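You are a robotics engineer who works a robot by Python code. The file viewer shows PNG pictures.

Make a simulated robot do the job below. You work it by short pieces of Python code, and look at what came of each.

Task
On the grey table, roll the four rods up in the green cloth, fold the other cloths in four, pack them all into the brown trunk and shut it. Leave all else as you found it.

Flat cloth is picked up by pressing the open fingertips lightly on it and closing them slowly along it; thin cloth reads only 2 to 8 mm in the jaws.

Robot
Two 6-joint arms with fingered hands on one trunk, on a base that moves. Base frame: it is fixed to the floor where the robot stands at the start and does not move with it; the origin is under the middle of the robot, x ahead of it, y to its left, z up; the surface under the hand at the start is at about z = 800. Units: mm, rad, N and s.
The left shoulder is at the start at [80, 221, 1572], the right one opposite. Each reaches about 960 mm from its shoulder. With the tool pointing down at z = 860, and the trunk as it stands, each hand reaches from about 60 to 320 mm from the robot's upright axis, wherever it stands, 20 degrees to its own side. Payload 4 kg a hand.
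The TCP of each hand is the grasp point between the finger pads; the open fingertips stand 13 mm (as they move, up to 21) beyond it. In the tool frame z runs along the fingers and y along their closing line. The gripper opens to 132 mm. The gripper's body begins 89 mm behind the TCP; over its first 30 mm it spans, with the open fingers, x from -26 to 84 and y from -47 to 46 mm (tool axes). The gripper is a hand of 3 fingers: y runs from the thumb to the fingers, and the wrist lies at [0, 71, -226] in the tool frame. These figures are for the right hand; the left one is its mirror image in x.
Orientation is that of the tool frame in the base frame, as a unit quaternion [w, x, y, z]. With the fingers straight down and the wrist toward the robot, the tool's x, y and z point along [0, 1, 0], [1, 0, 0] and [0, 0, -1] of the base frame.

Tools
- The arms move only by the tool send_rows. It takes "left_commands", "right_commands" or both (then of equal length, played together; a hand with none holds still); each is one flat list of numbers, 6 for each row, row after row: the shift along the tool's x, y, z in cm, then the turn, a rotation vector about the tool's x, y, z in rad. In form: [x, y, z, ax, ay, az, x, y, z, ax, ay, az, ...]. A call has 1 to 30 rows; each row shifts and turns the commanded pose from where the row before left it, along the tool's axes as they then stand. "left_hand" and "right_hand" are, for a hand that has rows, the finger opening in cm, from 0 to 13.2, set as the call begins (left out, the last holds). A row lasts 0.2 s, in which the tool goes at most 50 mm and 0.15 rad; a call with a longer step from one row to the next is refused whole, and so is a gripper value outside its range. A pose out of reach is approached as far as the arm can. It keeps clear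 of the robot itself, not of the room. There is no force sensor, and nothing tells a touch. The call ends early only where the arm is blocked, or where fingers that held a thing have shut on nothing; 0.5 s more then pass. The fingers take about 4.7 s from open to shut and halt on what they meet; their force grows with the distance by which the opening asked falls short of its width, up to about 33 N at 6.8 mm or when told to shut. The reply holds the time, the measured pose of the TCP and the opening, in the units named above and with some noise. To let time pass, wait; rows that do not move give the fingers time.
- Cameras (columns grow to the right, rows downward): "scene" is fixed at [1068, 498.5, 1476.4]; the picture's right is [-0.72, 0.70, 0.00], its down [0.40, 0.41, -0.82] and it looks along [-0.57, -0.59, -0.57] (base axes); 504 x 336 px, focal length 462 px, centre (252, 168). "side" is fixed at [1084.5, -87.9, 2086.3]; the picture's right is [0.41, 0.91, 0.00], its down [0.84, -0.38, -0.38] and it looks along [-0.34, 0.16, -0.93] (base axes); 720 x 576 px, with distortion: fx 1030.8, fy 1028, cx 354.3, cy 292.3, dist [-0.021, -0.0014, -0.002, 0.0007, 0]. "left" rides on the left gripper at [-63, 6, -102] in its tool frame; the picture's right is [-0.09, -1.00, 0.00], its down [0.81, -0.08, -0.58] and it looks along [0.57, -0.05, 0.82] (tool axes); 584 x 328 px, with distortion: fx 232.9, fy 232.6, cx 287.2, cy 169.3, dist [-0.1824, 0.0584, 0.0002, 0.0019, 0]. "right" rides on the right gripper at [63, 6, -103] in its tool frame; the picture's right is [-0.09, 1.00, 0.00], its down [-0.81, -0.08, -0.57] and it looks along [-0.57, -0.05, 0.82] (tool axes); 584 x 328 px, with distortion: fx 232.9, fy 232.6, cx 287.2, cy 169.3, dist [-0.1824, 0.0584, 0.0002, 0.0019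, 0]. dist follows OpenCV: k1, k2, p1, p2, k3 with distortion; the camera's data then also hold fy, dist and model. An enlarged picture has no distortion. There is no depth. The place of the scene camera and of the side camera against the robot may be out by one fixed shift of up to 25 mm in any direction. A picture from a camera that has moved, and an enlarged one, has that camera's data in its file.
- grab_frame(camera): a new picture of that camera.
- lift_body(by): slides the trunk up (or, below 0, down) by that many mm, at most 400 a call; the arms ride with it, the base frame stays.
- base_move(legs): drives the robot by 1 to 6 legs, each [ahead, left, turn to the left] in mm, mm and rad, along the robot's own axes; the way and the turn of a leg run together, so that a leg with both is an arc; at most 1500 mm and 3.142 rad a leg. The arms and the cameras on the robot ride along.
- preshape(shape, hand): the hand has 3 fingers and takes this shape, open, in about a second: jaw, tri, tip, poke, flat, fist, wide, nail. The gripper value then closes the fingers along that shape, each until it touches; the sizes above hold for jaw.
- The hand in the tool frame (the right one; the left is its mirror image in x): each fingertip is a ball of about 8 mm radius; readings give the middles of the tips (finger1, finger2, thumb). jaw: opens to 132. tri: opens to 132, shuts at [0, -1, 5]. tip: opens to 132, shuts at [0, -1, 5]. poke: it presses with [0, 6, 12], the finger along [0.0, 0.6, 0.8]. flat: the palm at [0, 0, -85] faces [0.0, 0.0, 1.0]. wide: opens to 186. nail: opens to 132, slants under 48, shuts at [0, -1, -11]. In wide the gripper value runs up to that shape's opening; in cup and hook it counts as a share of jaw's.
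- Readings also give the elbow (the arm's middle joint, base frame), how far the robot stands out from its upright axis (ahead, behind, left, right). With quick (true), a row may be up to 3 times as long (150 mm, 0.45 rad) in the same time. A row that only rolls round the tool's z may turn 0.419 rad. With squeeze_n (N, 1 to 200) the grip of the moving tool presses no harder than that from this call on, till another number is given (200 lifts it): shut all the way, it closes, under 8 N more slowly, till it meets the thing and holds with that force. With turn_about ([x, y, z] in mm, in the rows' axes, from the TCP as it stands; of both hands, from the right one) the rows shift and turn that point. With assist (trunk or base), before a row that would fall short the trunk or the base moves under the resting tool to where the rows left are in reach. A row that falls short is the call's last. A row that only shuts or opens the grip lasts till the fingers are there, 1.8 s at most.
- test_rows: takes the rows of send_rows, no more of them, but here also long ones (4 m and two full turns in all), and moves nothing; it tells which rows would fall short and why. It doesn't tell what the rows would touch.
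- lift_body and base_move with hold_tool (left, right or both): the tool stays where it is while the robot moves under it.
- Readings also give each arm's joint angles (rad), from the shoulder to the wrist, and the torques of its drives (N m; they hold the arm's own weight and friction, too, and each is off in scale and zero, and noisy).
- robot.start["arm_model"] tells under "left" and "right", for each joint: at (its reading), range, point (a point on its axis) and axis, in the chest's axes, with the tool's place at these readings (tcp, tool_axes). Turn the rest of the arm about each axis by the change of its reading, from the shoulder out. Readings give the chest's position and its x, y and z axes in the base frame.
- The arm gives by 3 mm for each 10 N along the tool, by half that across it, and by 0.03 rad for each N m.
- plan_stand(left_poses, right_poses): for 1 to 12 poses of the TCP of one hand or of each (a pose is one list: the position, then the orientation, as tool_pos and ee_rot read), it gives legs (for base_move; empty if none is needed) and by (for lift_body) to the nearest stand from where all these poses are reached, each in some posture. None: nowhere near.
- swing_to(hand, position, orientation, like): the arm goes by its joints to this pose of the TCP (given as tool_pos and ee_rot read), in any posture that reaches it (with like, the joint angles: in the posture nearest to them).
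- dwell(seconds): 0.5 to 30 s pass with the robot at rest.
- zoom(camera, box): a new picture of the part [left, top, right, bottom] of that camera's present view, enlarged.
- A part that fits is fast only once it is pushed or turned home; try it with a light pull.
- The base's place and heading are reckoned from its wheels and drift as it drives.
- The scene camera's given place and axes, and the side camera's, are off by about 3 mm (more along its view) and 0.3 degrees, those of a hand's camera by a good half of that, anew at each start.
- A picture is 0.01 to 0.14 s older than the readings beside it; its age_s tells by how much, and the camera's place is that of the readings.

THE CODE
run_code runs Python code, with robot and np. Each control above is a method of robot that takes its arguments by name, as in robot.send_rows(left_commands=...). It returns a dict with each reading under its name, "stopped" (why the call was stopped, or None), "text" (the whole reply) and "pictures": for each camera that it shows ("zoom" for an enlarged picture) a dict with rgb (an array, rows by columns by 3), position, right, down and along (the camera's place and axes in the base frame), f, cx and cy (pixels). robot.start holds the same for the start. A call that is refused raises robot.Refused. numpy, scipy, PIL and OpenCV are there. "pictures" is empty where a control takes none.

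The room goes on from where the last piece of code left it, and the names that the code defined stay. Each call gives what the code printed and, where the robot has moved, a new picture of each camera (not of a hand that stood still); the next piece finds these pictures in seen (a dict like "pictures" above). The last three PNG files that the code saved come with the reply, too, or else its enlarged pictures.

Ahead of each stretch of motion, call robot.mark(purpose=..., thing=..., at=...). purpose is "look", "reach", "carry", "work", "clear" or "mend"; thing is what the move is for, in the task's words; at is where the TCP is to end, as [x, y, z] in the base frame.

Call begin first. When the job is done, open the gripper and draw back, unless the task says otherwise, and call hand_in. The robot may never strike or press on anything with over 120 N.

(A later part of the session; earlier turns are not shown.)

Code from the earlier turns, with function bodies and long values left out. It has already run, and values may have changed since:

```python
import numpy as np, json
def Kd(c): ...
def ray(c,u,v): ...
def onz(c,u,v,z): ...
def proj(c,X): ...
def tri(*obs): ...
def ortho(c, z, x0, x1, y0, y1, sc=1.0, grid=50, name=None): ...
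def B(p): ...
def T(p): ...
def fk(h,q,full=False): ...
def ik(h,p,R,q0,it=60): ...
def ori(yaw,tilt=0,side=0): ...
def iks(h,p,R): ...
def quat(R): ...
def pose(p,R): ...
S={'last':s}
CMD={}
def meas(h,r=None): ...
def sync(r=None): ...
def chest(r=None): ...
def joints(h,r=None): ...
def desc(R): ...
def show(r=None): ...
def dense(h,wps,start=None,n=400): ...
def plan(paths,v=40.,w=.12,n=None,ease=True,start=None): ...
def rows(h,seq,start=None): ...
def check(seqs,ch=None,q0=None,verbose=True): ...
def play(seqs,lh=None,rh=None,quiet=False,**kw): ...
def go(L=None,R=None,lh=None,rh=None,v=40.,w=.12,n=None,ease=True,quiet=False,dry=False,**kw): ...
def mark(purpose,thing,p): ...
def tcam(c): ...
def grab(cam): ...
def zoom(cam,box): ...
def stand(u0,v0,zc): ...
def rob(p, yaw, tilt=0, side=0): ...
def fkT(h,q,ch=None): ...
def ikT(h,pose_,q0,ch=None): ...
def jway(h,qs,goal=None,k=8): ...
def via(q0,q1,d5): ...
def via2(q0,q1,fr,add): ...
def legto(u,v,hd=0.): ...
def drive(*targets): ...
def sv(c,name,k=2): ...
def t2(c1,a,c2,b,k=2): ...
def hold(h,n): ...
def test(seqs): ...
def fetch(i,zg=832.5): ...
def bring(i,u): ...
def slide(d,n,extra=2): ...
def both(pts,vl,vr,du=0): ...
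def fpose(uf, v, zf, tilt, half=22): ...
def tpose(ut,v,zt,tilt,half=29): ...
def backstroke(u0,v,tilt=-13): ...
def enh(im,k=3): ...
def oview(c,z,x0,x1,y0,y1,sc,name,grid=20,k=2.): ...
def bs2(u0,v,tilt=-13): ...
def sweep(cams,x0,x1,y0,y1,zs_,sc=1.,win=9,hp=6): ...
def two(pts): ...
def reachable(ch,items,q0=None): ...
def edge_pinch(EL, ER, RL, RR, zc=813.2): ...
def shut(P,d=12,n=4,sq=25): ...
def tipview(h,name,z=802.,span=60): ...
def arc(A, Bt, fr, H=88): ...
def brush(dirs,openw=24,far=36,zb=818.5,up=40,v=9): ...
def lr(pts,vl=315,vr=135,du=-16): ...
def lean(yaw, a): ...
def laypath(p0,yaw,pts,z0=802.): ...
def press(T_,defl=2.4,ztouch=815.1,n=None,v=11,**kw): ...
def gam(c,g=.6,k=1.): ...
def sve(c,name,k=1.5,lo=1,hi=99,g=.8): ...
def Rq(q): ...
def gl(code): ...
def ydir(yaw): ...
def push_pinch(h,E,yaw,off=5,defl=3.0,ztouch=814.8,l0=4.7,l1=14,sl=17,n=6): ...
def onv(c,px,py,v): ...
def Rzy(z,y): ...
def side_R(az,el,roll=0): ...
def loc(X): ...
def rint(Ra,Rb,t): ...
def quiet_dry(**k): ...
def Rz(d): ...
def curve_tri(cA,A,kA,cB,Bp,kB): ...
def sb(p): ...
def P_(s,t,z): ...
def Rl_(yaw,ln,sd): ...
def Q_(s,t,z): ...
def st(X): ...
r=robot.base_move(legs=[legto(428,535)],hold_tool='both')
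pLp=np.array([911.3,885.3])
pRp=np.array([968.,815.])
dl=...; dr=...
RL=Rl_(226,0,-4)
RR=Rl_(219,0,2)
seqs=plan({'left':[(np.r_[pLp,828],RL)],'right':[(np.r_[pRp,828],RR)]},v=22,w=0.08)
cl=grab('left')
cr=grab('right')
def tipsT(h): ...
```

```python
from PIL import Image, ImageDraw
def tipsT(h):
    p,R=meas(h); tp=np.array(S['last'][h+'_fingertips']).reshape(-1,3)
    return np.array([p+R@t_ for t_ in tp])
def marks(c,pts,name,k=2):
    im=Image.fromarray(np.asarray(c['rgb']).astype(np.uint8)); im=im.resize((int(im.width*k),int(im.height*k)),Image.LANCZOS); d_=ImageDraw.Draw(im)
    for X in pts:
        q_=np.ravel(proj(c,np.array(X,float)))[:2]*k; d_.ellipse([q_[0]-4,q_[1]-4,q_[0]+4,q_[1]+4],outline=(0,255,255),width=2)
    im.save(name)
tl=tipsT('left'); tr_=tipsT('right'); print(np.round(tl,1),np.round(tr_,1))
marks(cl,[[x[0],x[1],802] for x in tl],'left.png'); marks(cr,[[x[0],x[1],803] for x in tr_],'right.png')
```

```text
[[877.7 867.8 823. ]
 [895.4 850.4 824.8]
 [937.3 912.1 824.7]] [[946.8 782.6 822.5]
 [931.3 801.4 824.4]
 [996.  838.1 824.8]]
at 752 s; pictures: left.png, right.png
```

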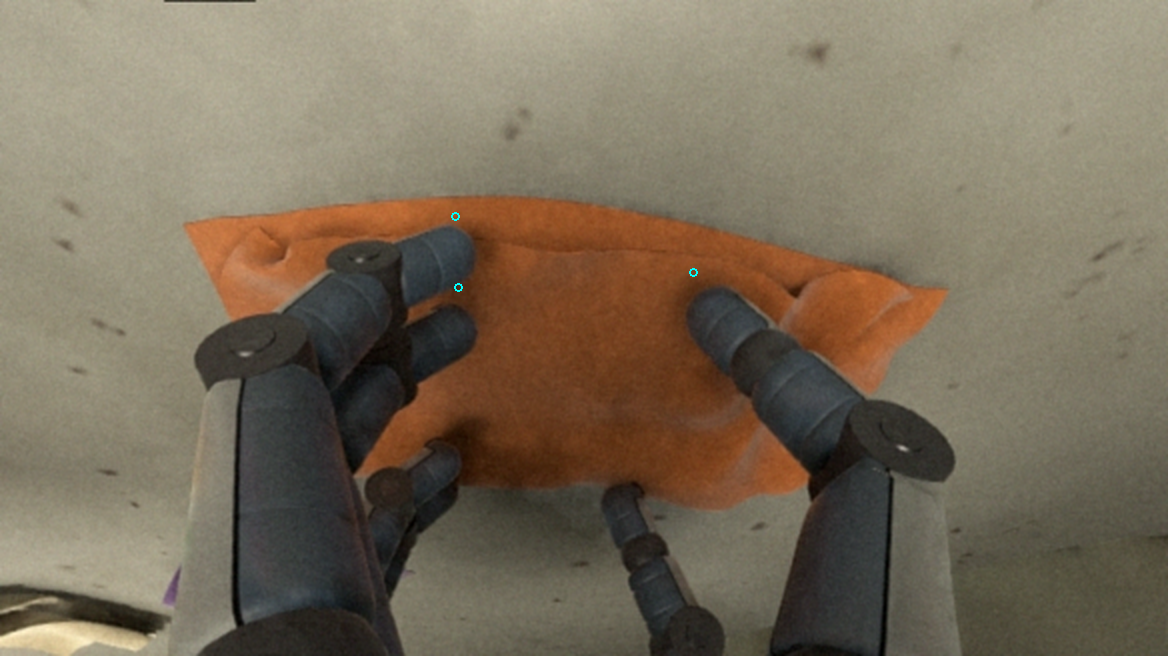

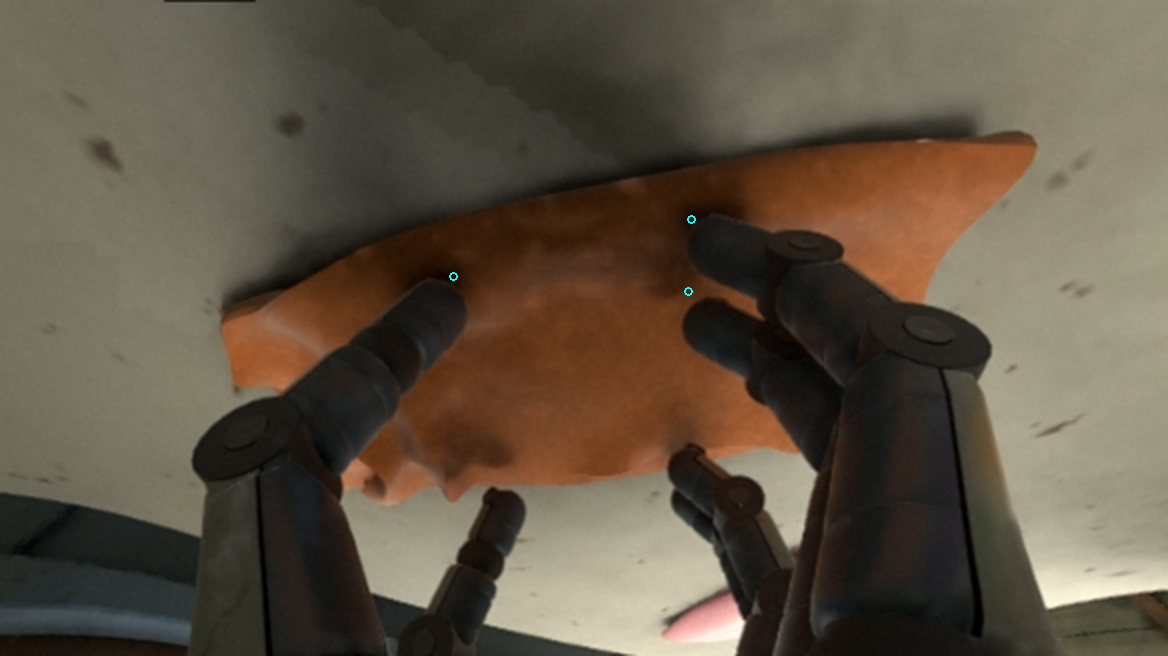

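```python
RL=Rl_(226,-0.8,-4); RR=Rl_(219,-1,2)
press({'left':(pLp[0],pLp[1],RL),'right':(pRp[0],pRp[1],RR)},defl=2.0,ztouch=815.6)
show()
mark('work','orange cloth',np.r_[pLp,814]+28*dl)
dl=-ydir(226); dr=-ydir(222)
seqs=slide({'left':28*dl,'right':28*dr},10,2)
print(test(seqs))
play(seqs,lh=0,rh=0,squeeze_n=25)
cl=grab('left'); cr=grab('right')
sv(cl,'left.png',2); sv(cr,'right.png',2)
```

```text
left free [ 0.1 -0.2  0.5] cmd z 813.1 meas [911.3 885.2 815.4] give 1.8
right free [-0.4 -0.3  0.6] cmd z 813.0 meas [968.4 815.2 815.3] give 1.7
t 753.1 stopped None
  left [911.3 885.2 815.4] yaw -134 tilt 2 side -3 err [ 0.1 -0.3  2.3] open 55.5 tips [[-12.6, 35.8, 4.6], [12.3, 36.1, 4.6], [-0.4, -37.4, 3.8]] q [ 0.26 -0.05  1.98 -0.3  -1.31 -2.58]
  right [968.4 815.2 815.3] yaw -141 tilt -2 side 1 err [ 0.  -0.1  2.3] open 55.8 tips [[12.5, 35.9, 5.1], [-12.4, 36.6, 4.6], [-0.2, -36.8, 3.8]] q [-0.83  0.68  0.93 -0.08 -0.93 -2.95]
every row is in reach
True
t 756.1 stopped None
  left [931.5 905.1 815.7] yaw -134 tilt 3 side -3 err [ 0.8 -0.6  2.6] open 0.0 tips [[-12.6, 9.5, 5.1], [12.0, 7.7, 4.7], [0.5, -5.3, 4.2]] q [ 0.29  0.02  1.91 -0.28 -1.29 -2.62]
  right [989.5 834.5 816.6] yaw -141 tilt -2 side 1 err [0.3 0.4 3.6] open 0.0 tips [[12.7, 10.0, 5.9], [-12.1, 6.6, 6.0], [0.6, -9.0, 5.6]] q [-0.83  0.82  0.69 -0.09 -0.83 -2.94]
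at 757 s; pictures: scene, right, left, side, left.png, right.png
```

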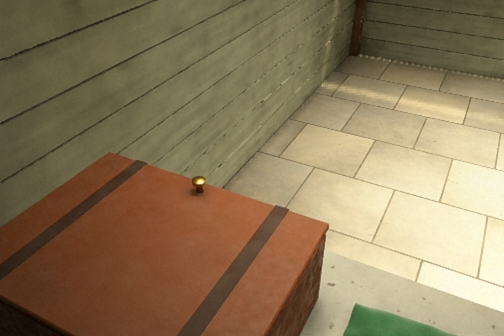

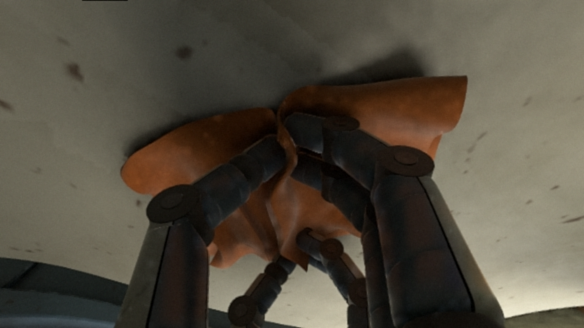

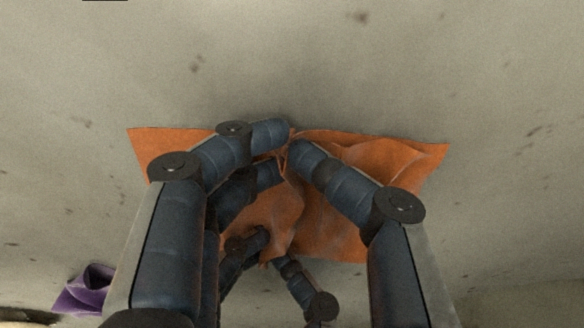

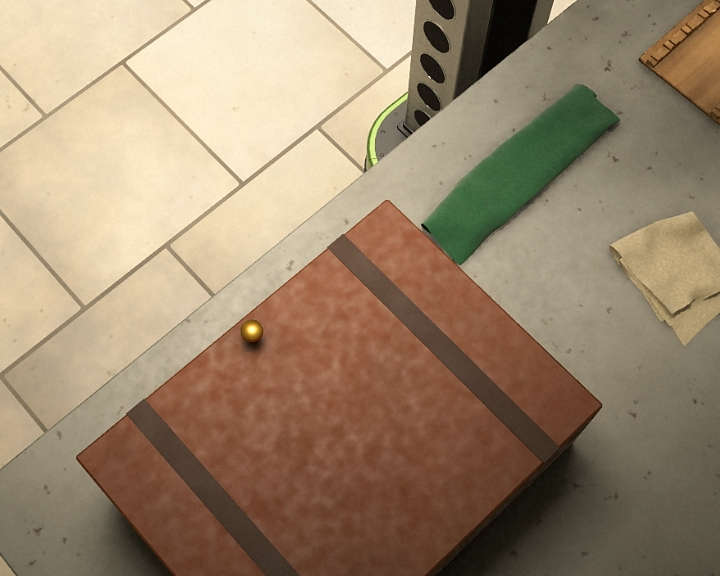

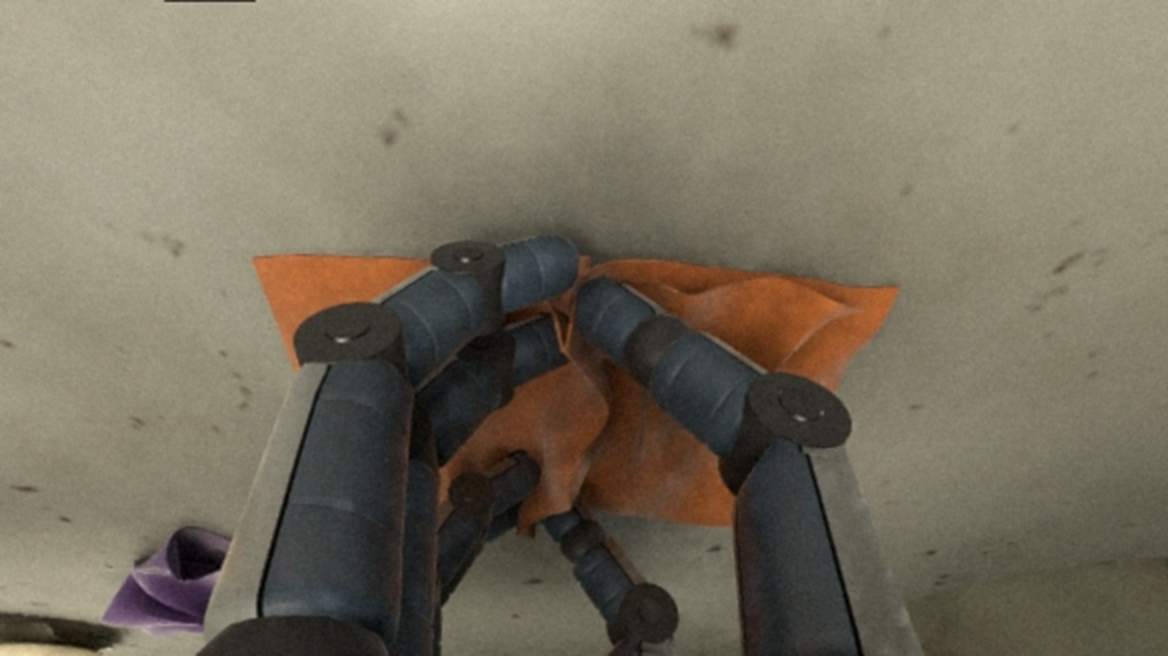

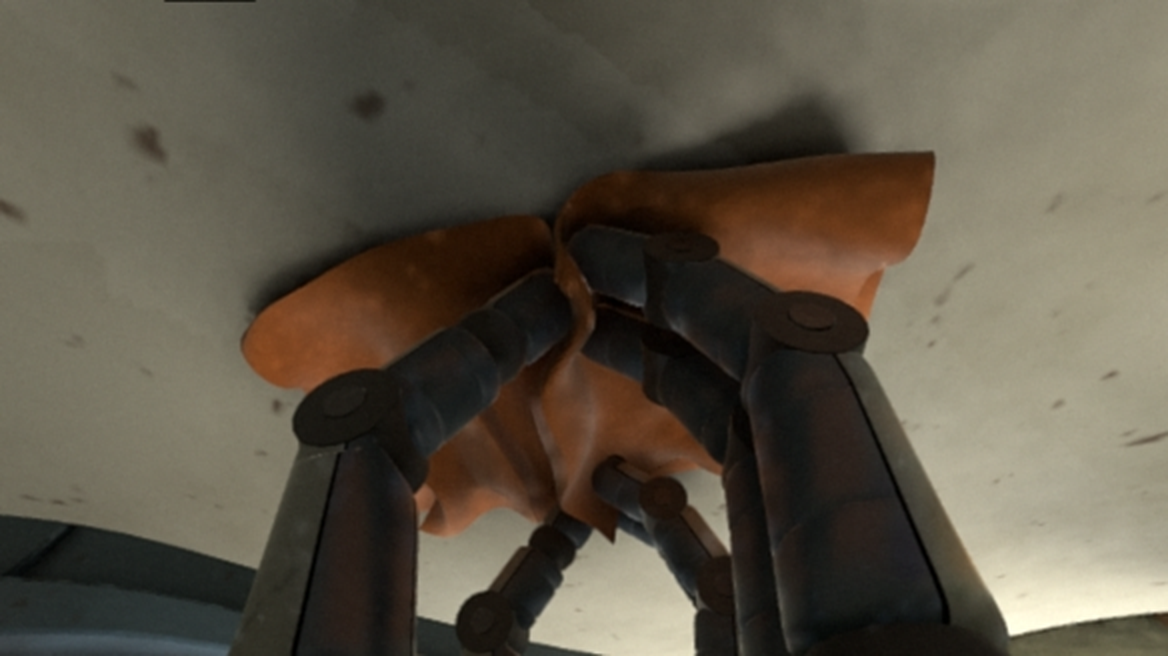

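```python
pl,RL=CMD['left']; pr,RR=CMD['right']
mark('work','orange cloth',pl+[0,0,146])
go(L=[(pl+[0,0,45],RL)],R=[(pr+[0,0,45],RR)],n=7)
cl=grab('left'); cr=grab('right')
sv(cl,'left.png',2); sv(cr,'right.png',2)
zl=zoom('left',[220,90,370,210]); sve(zl,'zl.png',1.5)
```

```text
t 758.3 stopped None
  left [931.2 904.5 857.8] yaw -134 tilt 2 side -3 err [ 0.5 -1.1 -0.3] open 0.0 tips [[-12.3, 8.7, 4.3], [12.7, 7.0, 7.0], [0.0, -4.6, 4.5]] q [ 0.29  0.05  2.   -0.27 -1.41 -2.65]
  right [988.7 834.2 857.4] yaw -141 tilt -2 side 1 err [-0.5  0.1 -0.6] open 0.0 tips [[12.2, 5.8, 4.9], [-12.1, 6.6, 6.0], [-0.2, -8.2, 3.5]] q [-0.83  0.79  0.87 -0.08 -0.98 -2.96]
at 761 s; pictures: scene, right, left, side, left.png, right.png, zl.png
```

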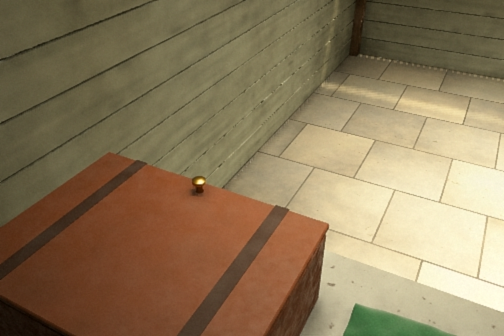

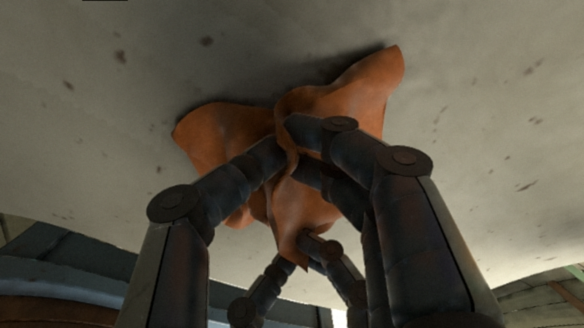

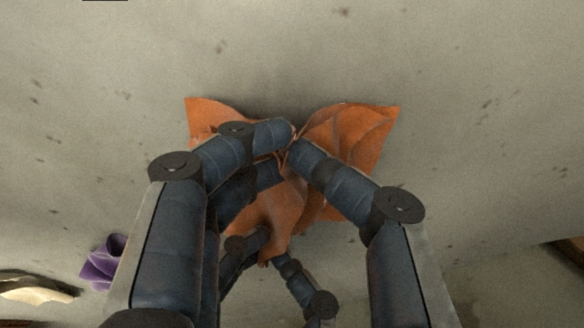

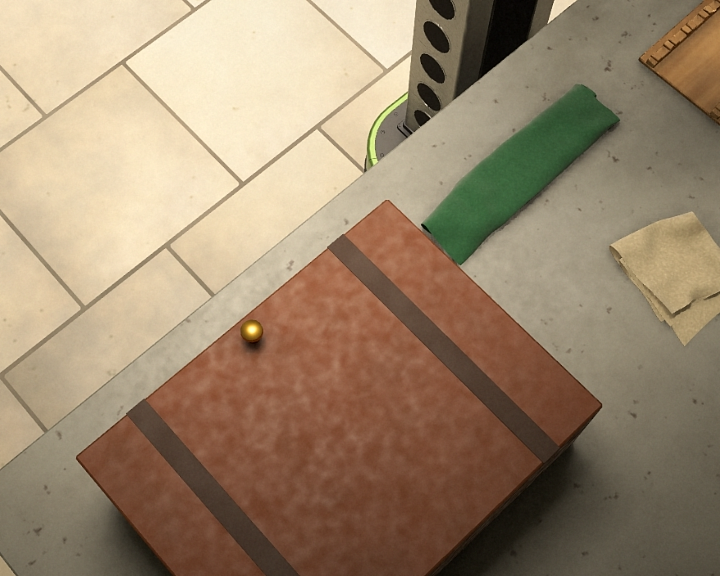

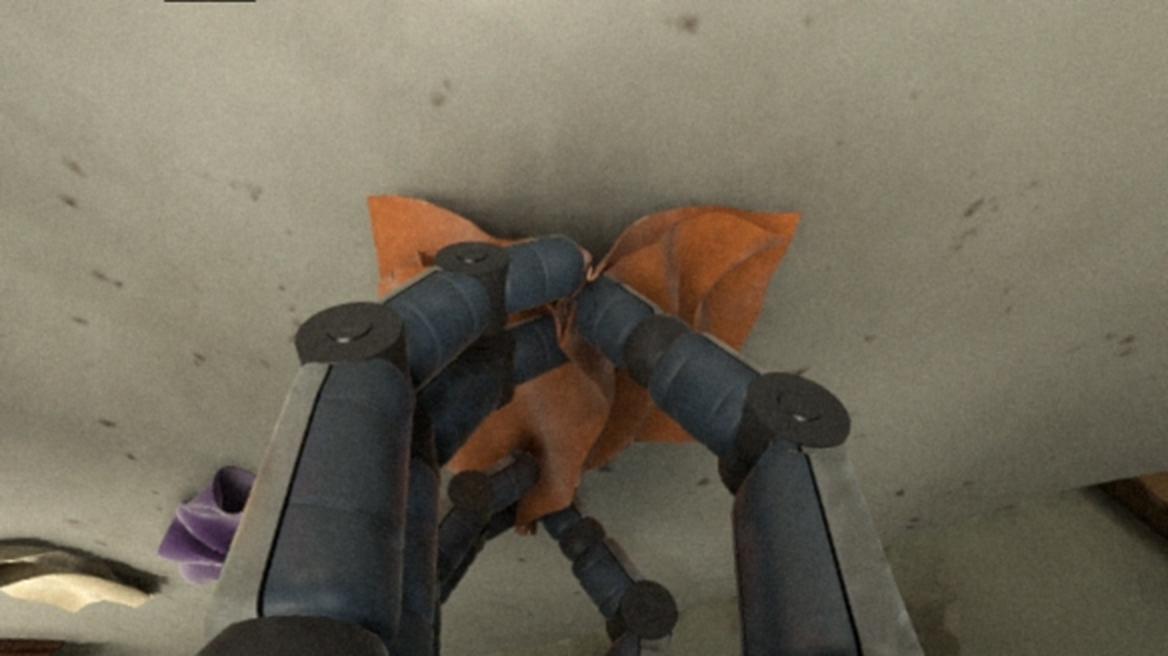

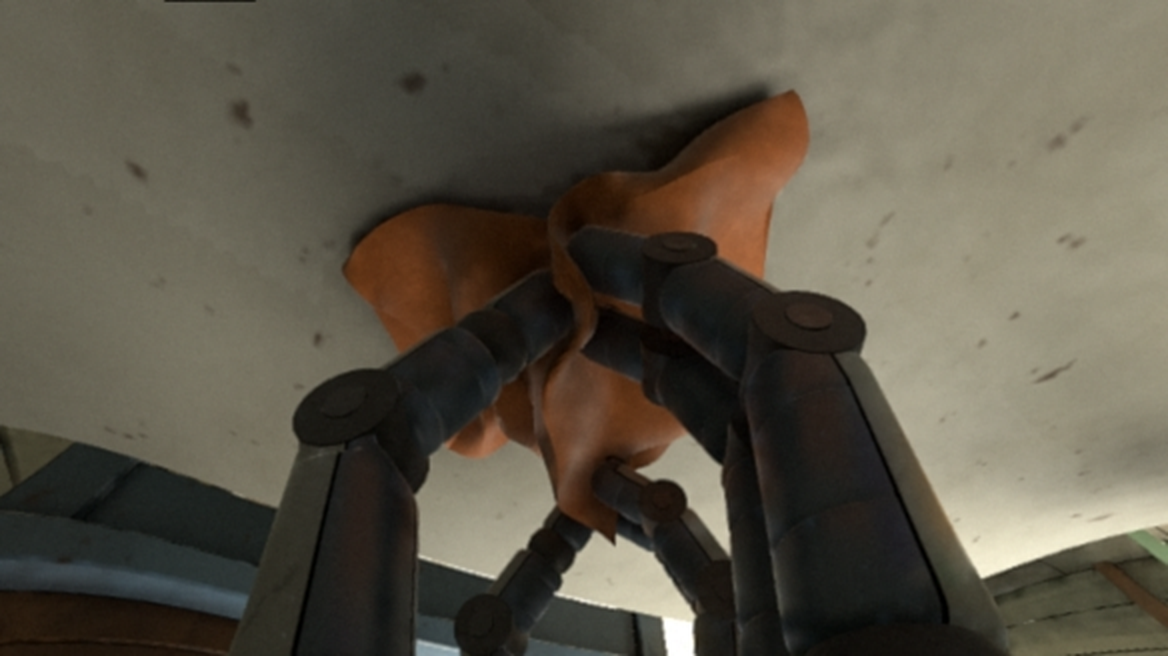

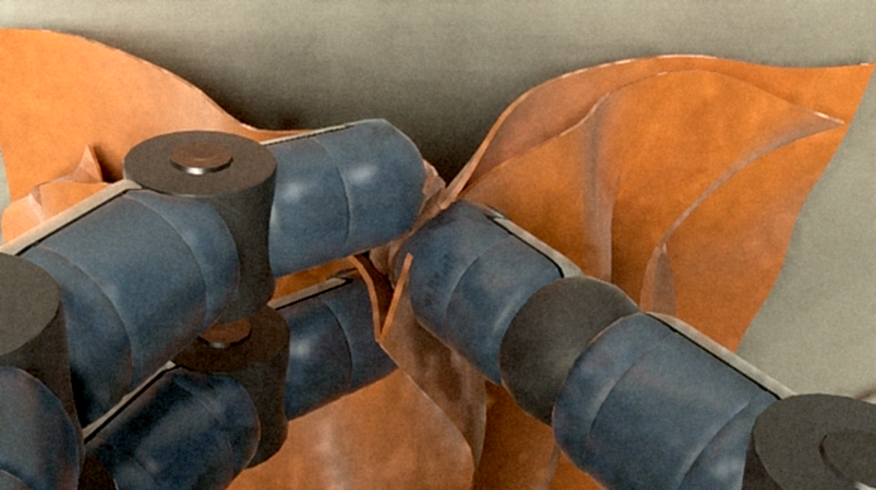

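```python
pl,RL=CMD['left']; pr,RR=CMD['right']
sp=(pl-pr); sp[2]=0; sp/=np.linalg.norm(sp)
RR1=Rl_(219,0,2); RL1=Rl_(223,0,-4)
seqs=plan({'left':[(np.r_[pl[:2]+2*sp[:2]+[0,4],945],RL1)],'right':[(np.r_[pr[:2]-1*sp[:2]+[0,4],945],RR1)]},n=9)
check(seqs)
if test(seqs): play(seqs)
cl=grab('left'); cr=grab('right')
sv(cl,'left.png',2); sv(cr,'right.png',2)
```

```text
left 9 rows; ik err 0.0 margins [1.56 1.22 0.43 2.6  0.37 0.23] max dq 0.03 end [ 0.31  0.16  2.14 -0.23 -1.63 -2.77]
right 9 rows; ik err 0.0 margins [1.04 1.34 0.81 2.79 0.83 0.02] max dq 0.03 end [-0.83  0.82  1.05 -0.07 -1.17 -2.98]
every row is in reach
t 767.5 stopped None
  left [930.4 909.3 944.9] yaw -137 tilt 3 side -3 err [ 1.1 -1.9 -0.1] open 0.0 tips [[-12.3, 8.7, 4.3], [12.7, 7.0, 7.0], [0.0, -4.6, 4.5]] q [ 0.31  0.16  2.16 -0.22 -1.64 -2.77]
  right [988.8 837.3 944.1] yaw -141 tilt -2 side 2 err [-1.   0.  -0.9] open 0.0 tips [[12.2, 5.8, 4.9], [-12.1, 6.6, 6.0], [-0.2, -8.2, 3.5]] q [-0.83  0.81  1.08 -0.07 -1.19 -2.98]
at 769 s; pictures: scene, right, left, side, left.png, right.png
```

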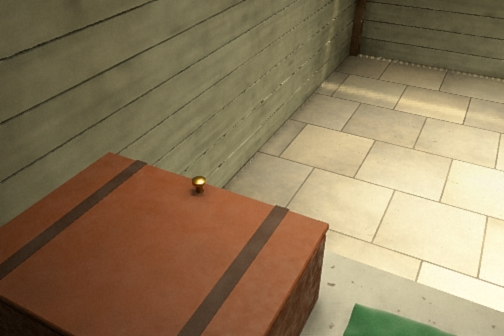

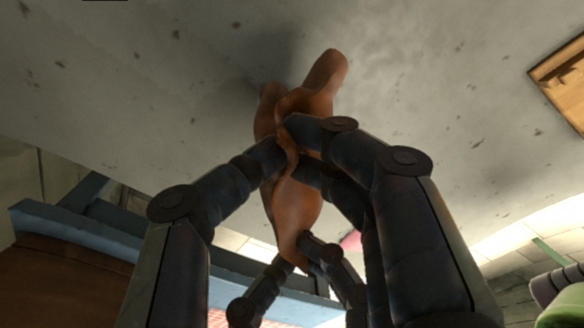

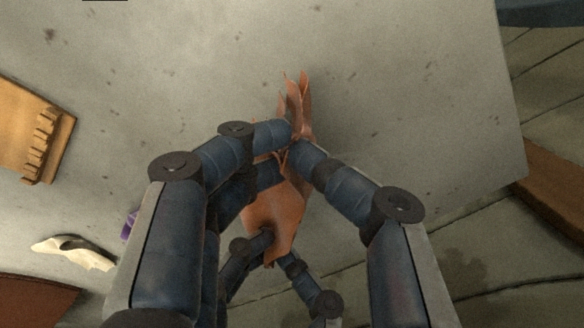

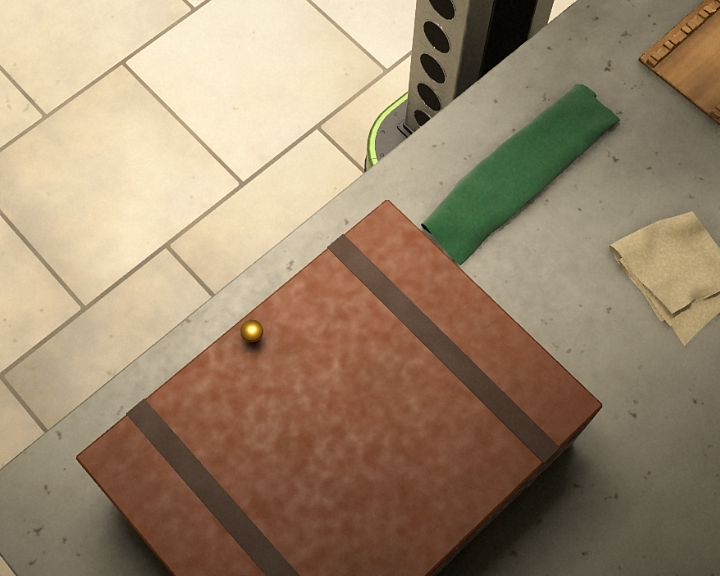

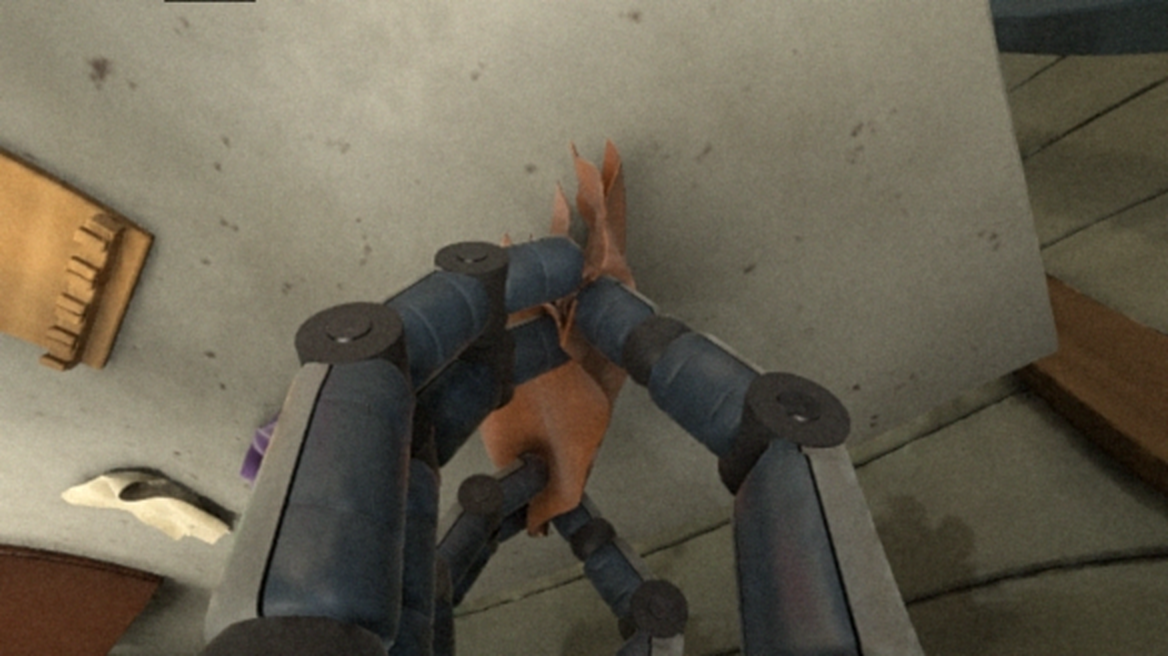

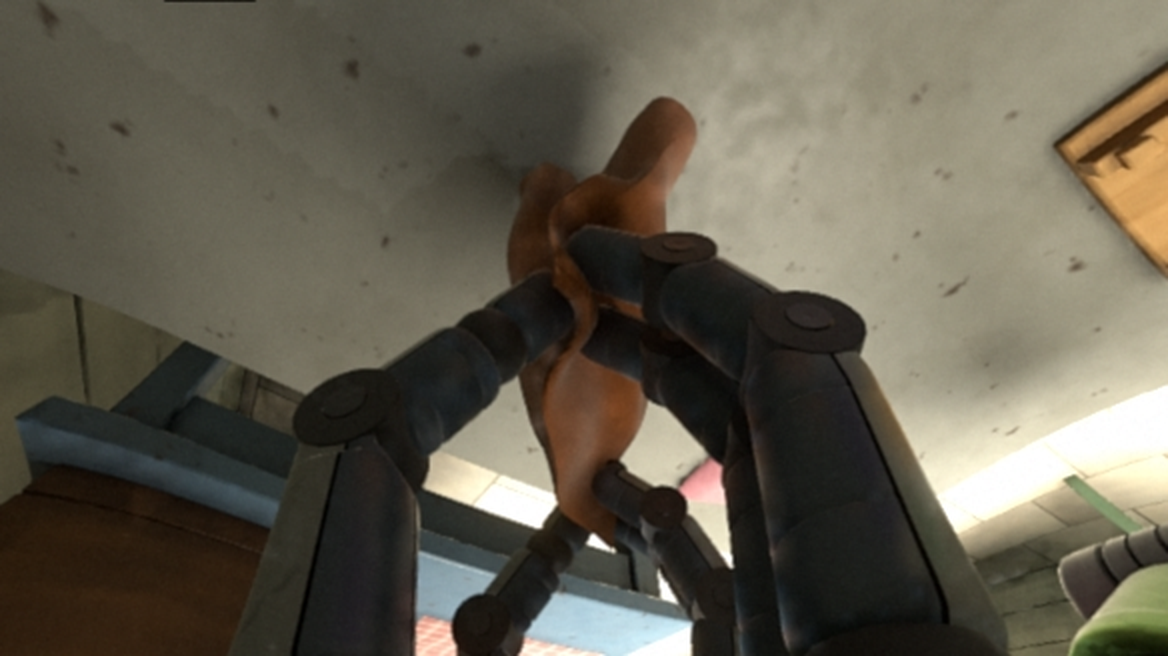

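```python
pl,RL=CMD['left']; pr,RR=CMD['right']
dn=ydir(220)
LP2=[(-18,143,10),(15,122,16),(50,98,20),(85,66,23),(113,38,25),(128,26,25)]
def lay2(pl,pr,yl,yr,sl,sr,dn,LP2,z0=802.):
    L=[(np.r_[pl[:2]+s_*dn[:2],z0+h_],Rl_(yl,ln,sl)) for s_,h_,ln in LP2]
    R=[(np.r_[pr[:2]+s_*dn[:2],z0+h_],Rl_(yr,ln,sr)) for s_,h_,ln in LP2]
    return L,R
L_,R__=lay2(pl,pr,223,218,-4,2,dn,LP2)
mark('work','orange cloth',L_[-1][0])
seqs=plan({'left':L_,'right':R__},v=17,w=0.1)
check(seqs)
if test(seqs): play(seqs)
cl=grab('left'); cr=grab('right')
sv(cl,'left.png',2); sv(cr,'right.png',2)
```

```text
left 15 rows; ik err 0.0 margins [1.56 0.66 0.27 1.94 0.41 0.23] max dq 0.09 end [-0.14 -0.49  2.23 -0.92 -1.01 -2.02]
right 15 rows; ik err 0.0 margins [0.96 1.27 0.9  2.55 0.87 0.03] max dq 0.10 end [-0.9   0.12  1.67 -0.32 -0.69 -2.76]
every row is in reach
t 772.4 stopped None
  left [833.3 827.4 828.9] yaw -136 tilt 21 side 13 err [ 1.9 -1.5  0.9] open 0.0 tips [[-12.3, 8.7, 4.3], [12.7, 7.0, 7.0], [0.0, -4.6, 4.5]] q [-0.13 -0.5   2.23 -0.92 -1.   -2.02]
  right [890.5 755.1 828.3] yaw -143 tilt 18 side 17 err [-1.3  0.1  0.3] open 0.0 tips [[12.2, 5.8, 4.9], [-12.1, 6.6, 6.0], [-0.2, -8.2, 3.5]] q [-0.92  0.12  1.67 -0.33 -0.7  -2.75]
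at 773 s; pictures: scene, right, left, side, left.png, right.png
```

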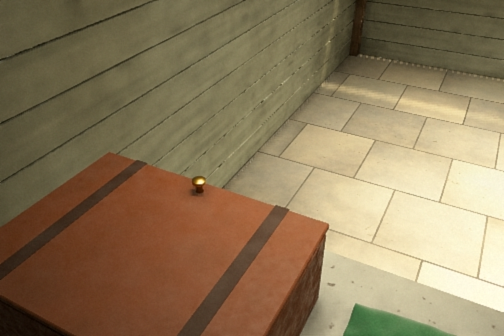

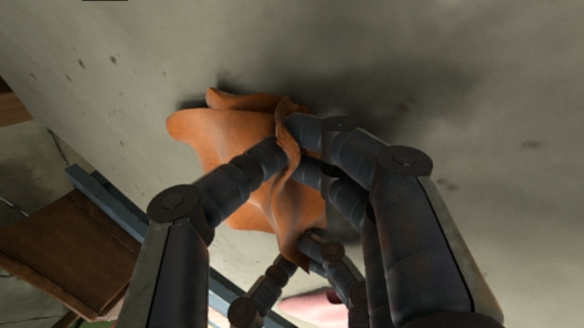

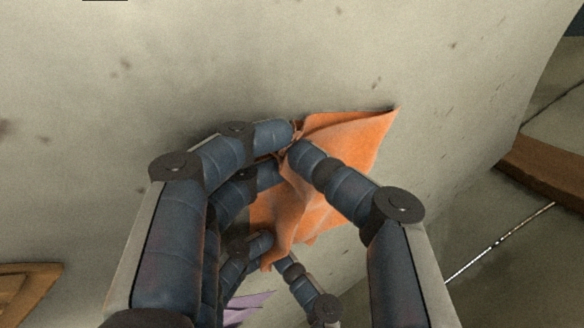

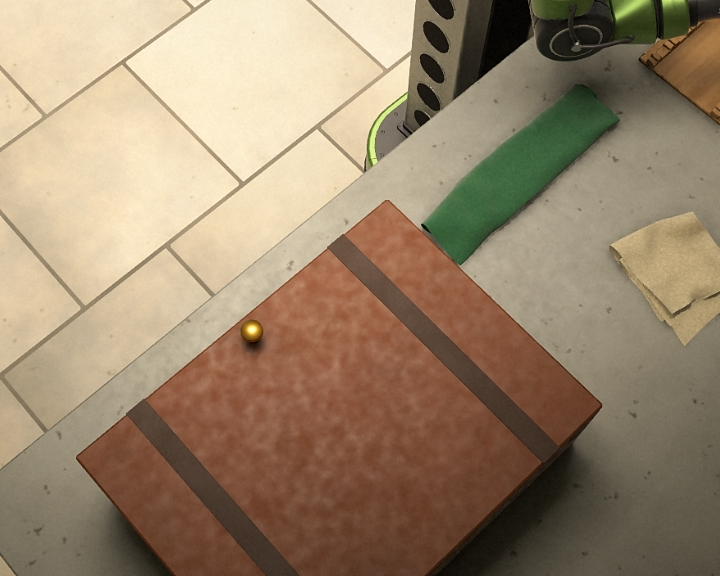

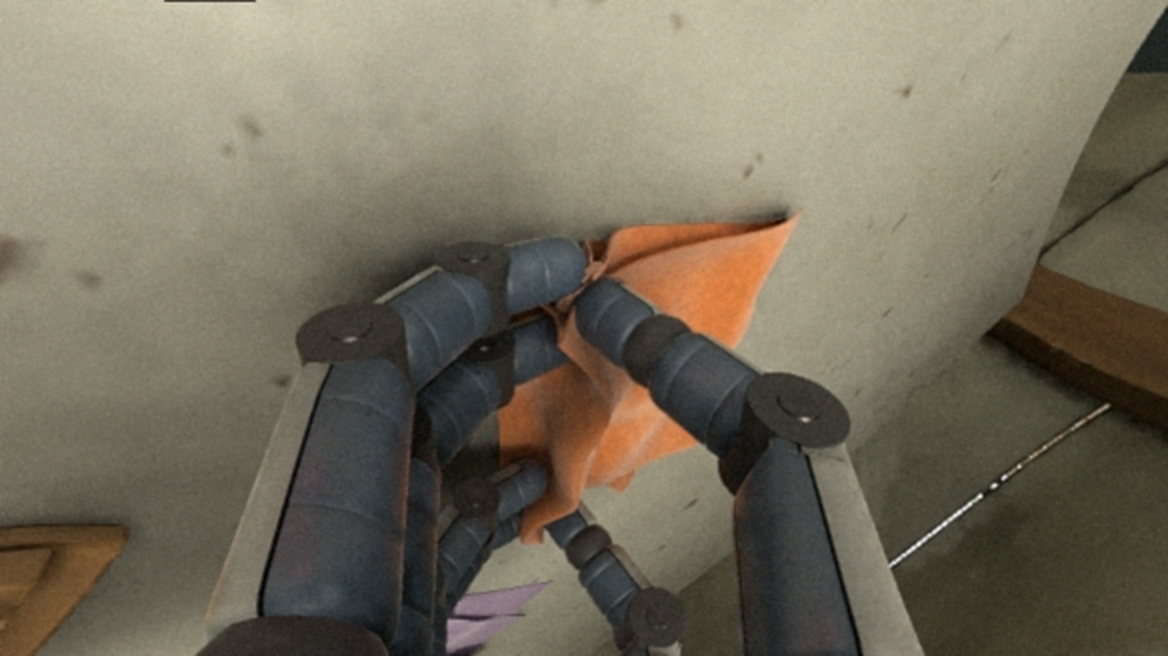

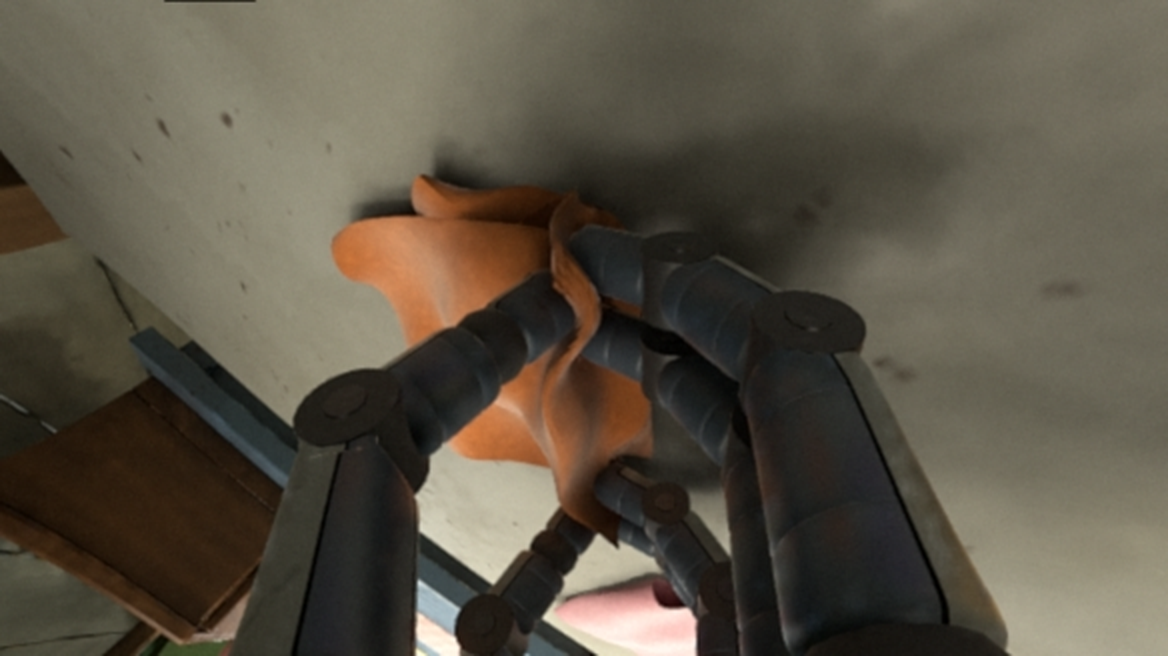

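```python
zl=zoom('left',[230,80,430,280]); sve(zl,'zl.png',1.6)
zr=zoom('right',[150,70,350,270]); sve(zr,'zr.png',1.6)
for px in [(800,212),(620,228),(590,243),(625,490)]:
    X=onz(cl,px[0]/2,px[1]/2,804); print(px,np.round(X))
for px in [(420,180),(335,250),(460,455),(650,455),(610,215)]:
    X=onz(cr,px[0]/2,px[1]/2,808); print('R',px,np.round(X))
```

```text
(800, 212) [905. 908. 804.]
(620, 228) [845. 852. 804.]
(590, 243) [841. 842. 804.]
(625, 490) [984. 755. 804.]
R (420, 180) [954. 771. 808.]
R (335, 250) [982. 832. 808.]
R (460, 455) [885. 907. 808.]
R (650, 455) [831. 806. 808.]
R (610, 215) [898. 738. 808.]
at 773 s; pictures: zl.png, zr.png
```

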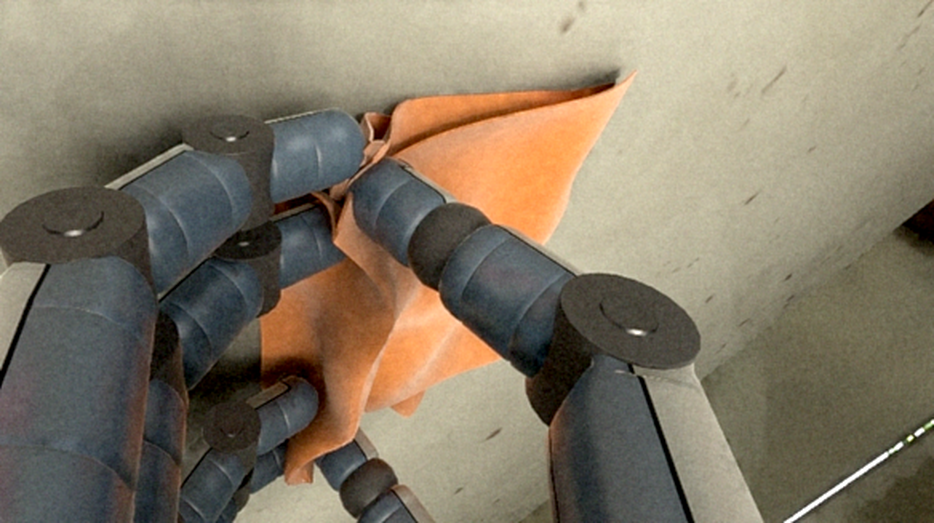

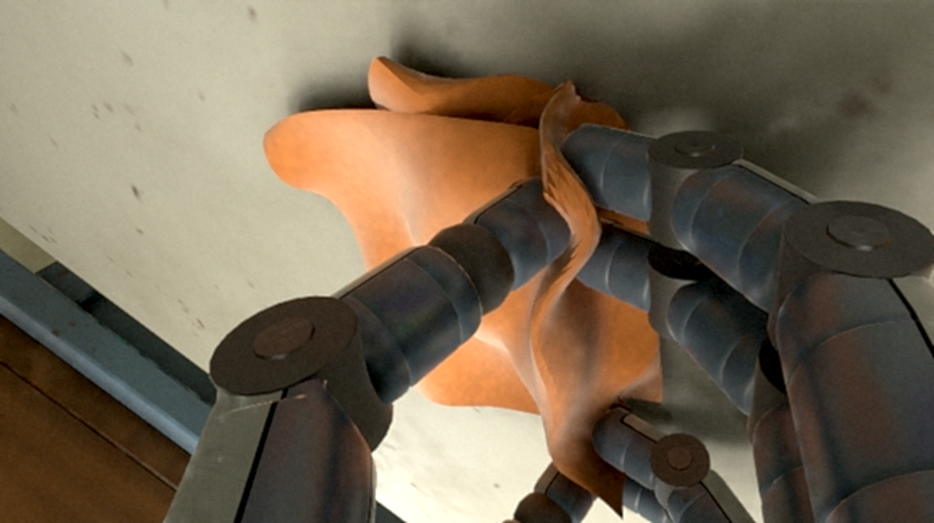

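```python
pl,RL=CMD['left']; pr,RR=CMD['right']
rt=np.array([np.cos(np.radians(-50)),np.sin(np.radians(-50)),0])
d_=32*dn+14*rt+[0,0,2]
seqs=plan({'left':[(pl+d_,RL)],'right':[(pr+d_,RR)]},n=5)
check(seqs)
if test(seqs): play(seqs)
cl=grab('left'); cr=grab('right')
zl=zoom('left',[230,80,430,280]); sve(zl,'zl.png',1.6)
zr=zoom('right',[150,70,350,270]); sve(zr,'zr.png',1.6)
```

```text
left 5 rows; ik err 0.0 margins [1.56 0.64 0.32 1.86 0.86 0.99] max dq 0.05 end [-0.3  -0.51  2.24 -1.   -1.15 -1.91]
right 5 rows; ik err 0.0 margins [0.97 1.19 0.79 2.55 1.3  0.2 ] max dq 0.04 end [-0.89  0.04  1.77 -0.28 -0.7  -2.8 ]
every row is in reach
t 774.0 stopped None
  left [817.4 795.7 830.8] yaw -136 tilt 21 side 13 err [ 1.6 -2.   0.8] open 0.0 tips [[-12.3, 8.7, 4.3], [12.7, 7.0, 7.0], [0.0, -4.6, 4.5]] q [-0.31 -0.52  2.25 -1.   -1.14 -1.9 ]
  right [875.4 724.2 830.3] yaw -142 tilt 18 side 17 err [-0.8  0.5  0.3] open 0.0 tips [[12.2, 5.8, 4.9], [-12.1, 6.6, 6.0], [-0.2, -8.2, 3.5]] q [-0.9   0.03  1.78 -0.3  -0.71 -2.79]
at 774 s; pictures: scene, right, left, side, zl.png, zr.png
```

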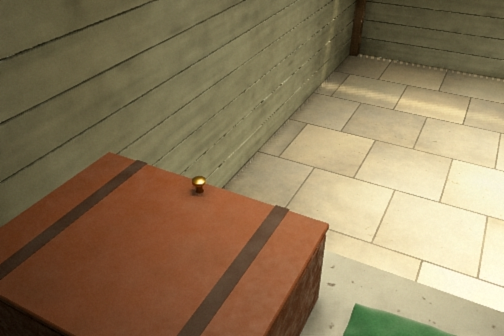

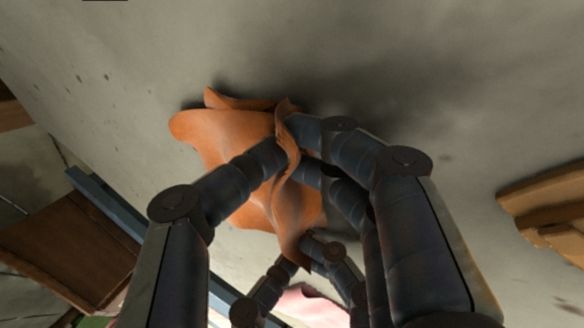

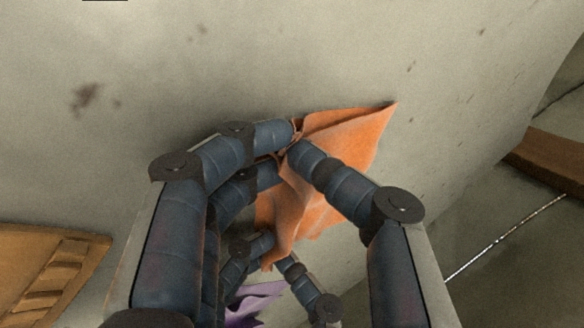

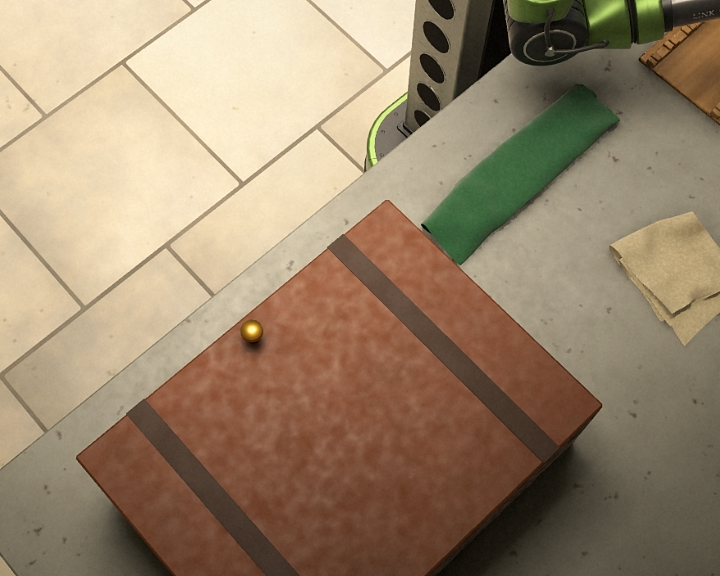

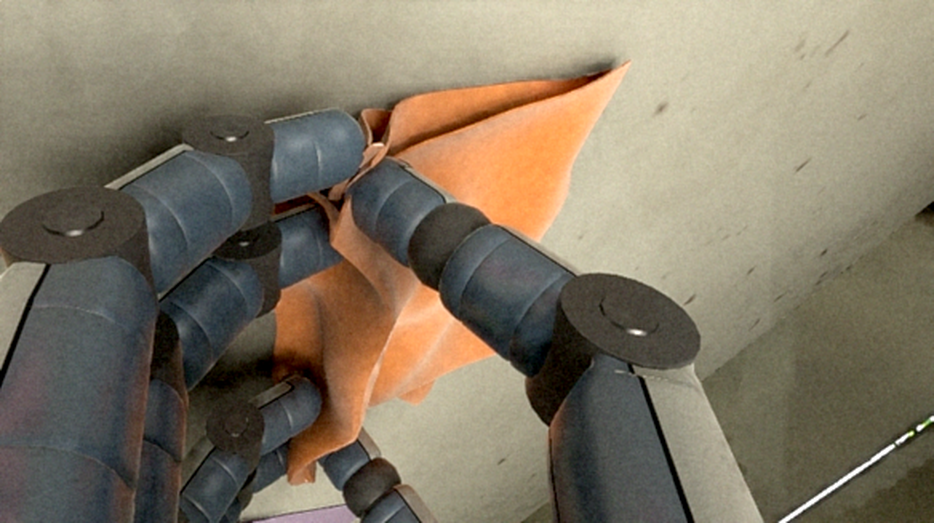

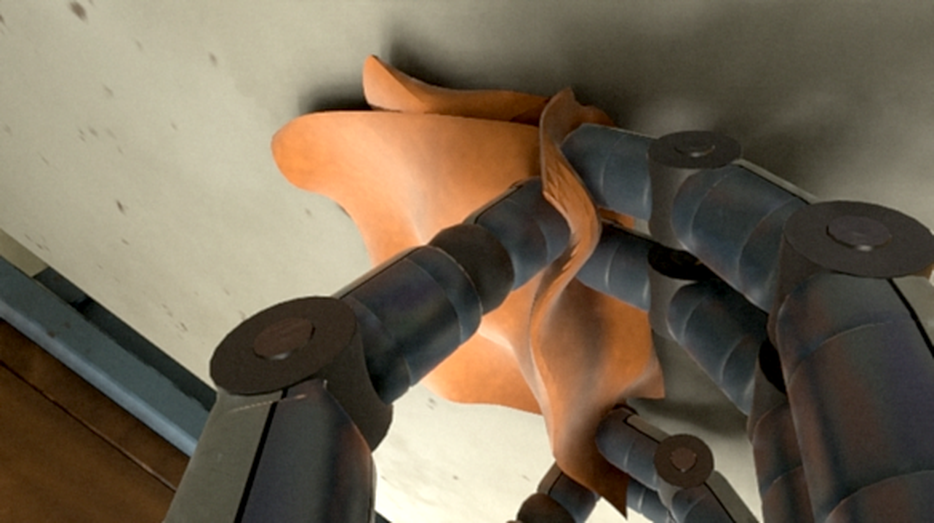

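```python
pl,RL=CMD['left']; pr,RR=CMD['right']
# path relative to the present TCPs: s<0 is back toward the far side
mark('mend','orange cloth',pl)
def rel2(pts,lat=0):
    L=[(np.r_[pl[:2]+s_*dn[:2]+l_*rt[:2],802+h_],Rl_(223,ln,-4)) for s_,l_,h_,ln in pts]
    R=[(np.r_[pr[:2]+s_*dn[:2]+l_*rt[:2],802+h_],Rl_(218,ln,2)) for s_,l_,h_,ln in pts]
    return {'left':L,'right':R}
seqs=plan(rel2([(-35,-5,75,25),(-85,-15,125,25),(-150,-25,140,25),(-185,-30,128,25),(-165,-30,114,25),(-125,-30,106,25)]),v=26,w=0.1)
check(seqs)
if test(seqs): play(seqs)
cl=grab('left'); cr=grab('right')
sv(cl,'left.png',2); sv(cr,'right.png',2)
```

```text
left 14 rows; ik err 0.0 margins [1.59 0.65 0.17 1.88 0.86 0.35] max dq 0.10 end [ 0.17 -0.25  2.29 -0.56 -1.04 -2.52]
right 14 rows; ik err 0.0 margins [0.97 1.21 0.79 2.59 1.11 0.13] max dq 0.15 end [-0.9   0.42  1.49 -0.27 -0.8  -2.82]
every row is in reach
t 777.3 stopped None
  left [893.2 899.3 908.5] yaw -136 tilt 21 side 13 err [ 0.9 -1.7  0.5] open 0.0 tips [[-12.3, 8.7, 4.3], [12.7, 7.0, 7.0], [0.0, -4.6, 4.5]] q [ 0.18 -0.27  2.31 -0.55 -1.04 -2.52]
  right [951.4 827.4 908.1] yaw -142 tilt 18 side 17 err [-1.3  0.3  0.1] open 0.0 tips [[12.2, 5.8, 4.9], [-12.1, 6.6, 6.0], [-0.2, -8.2, 3.5]] q [-0.91  0.41  1.51 -0.28 -0.81 -2.82]
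at 778 s; pictures: scene, right, left, side, left.png, right.png
```

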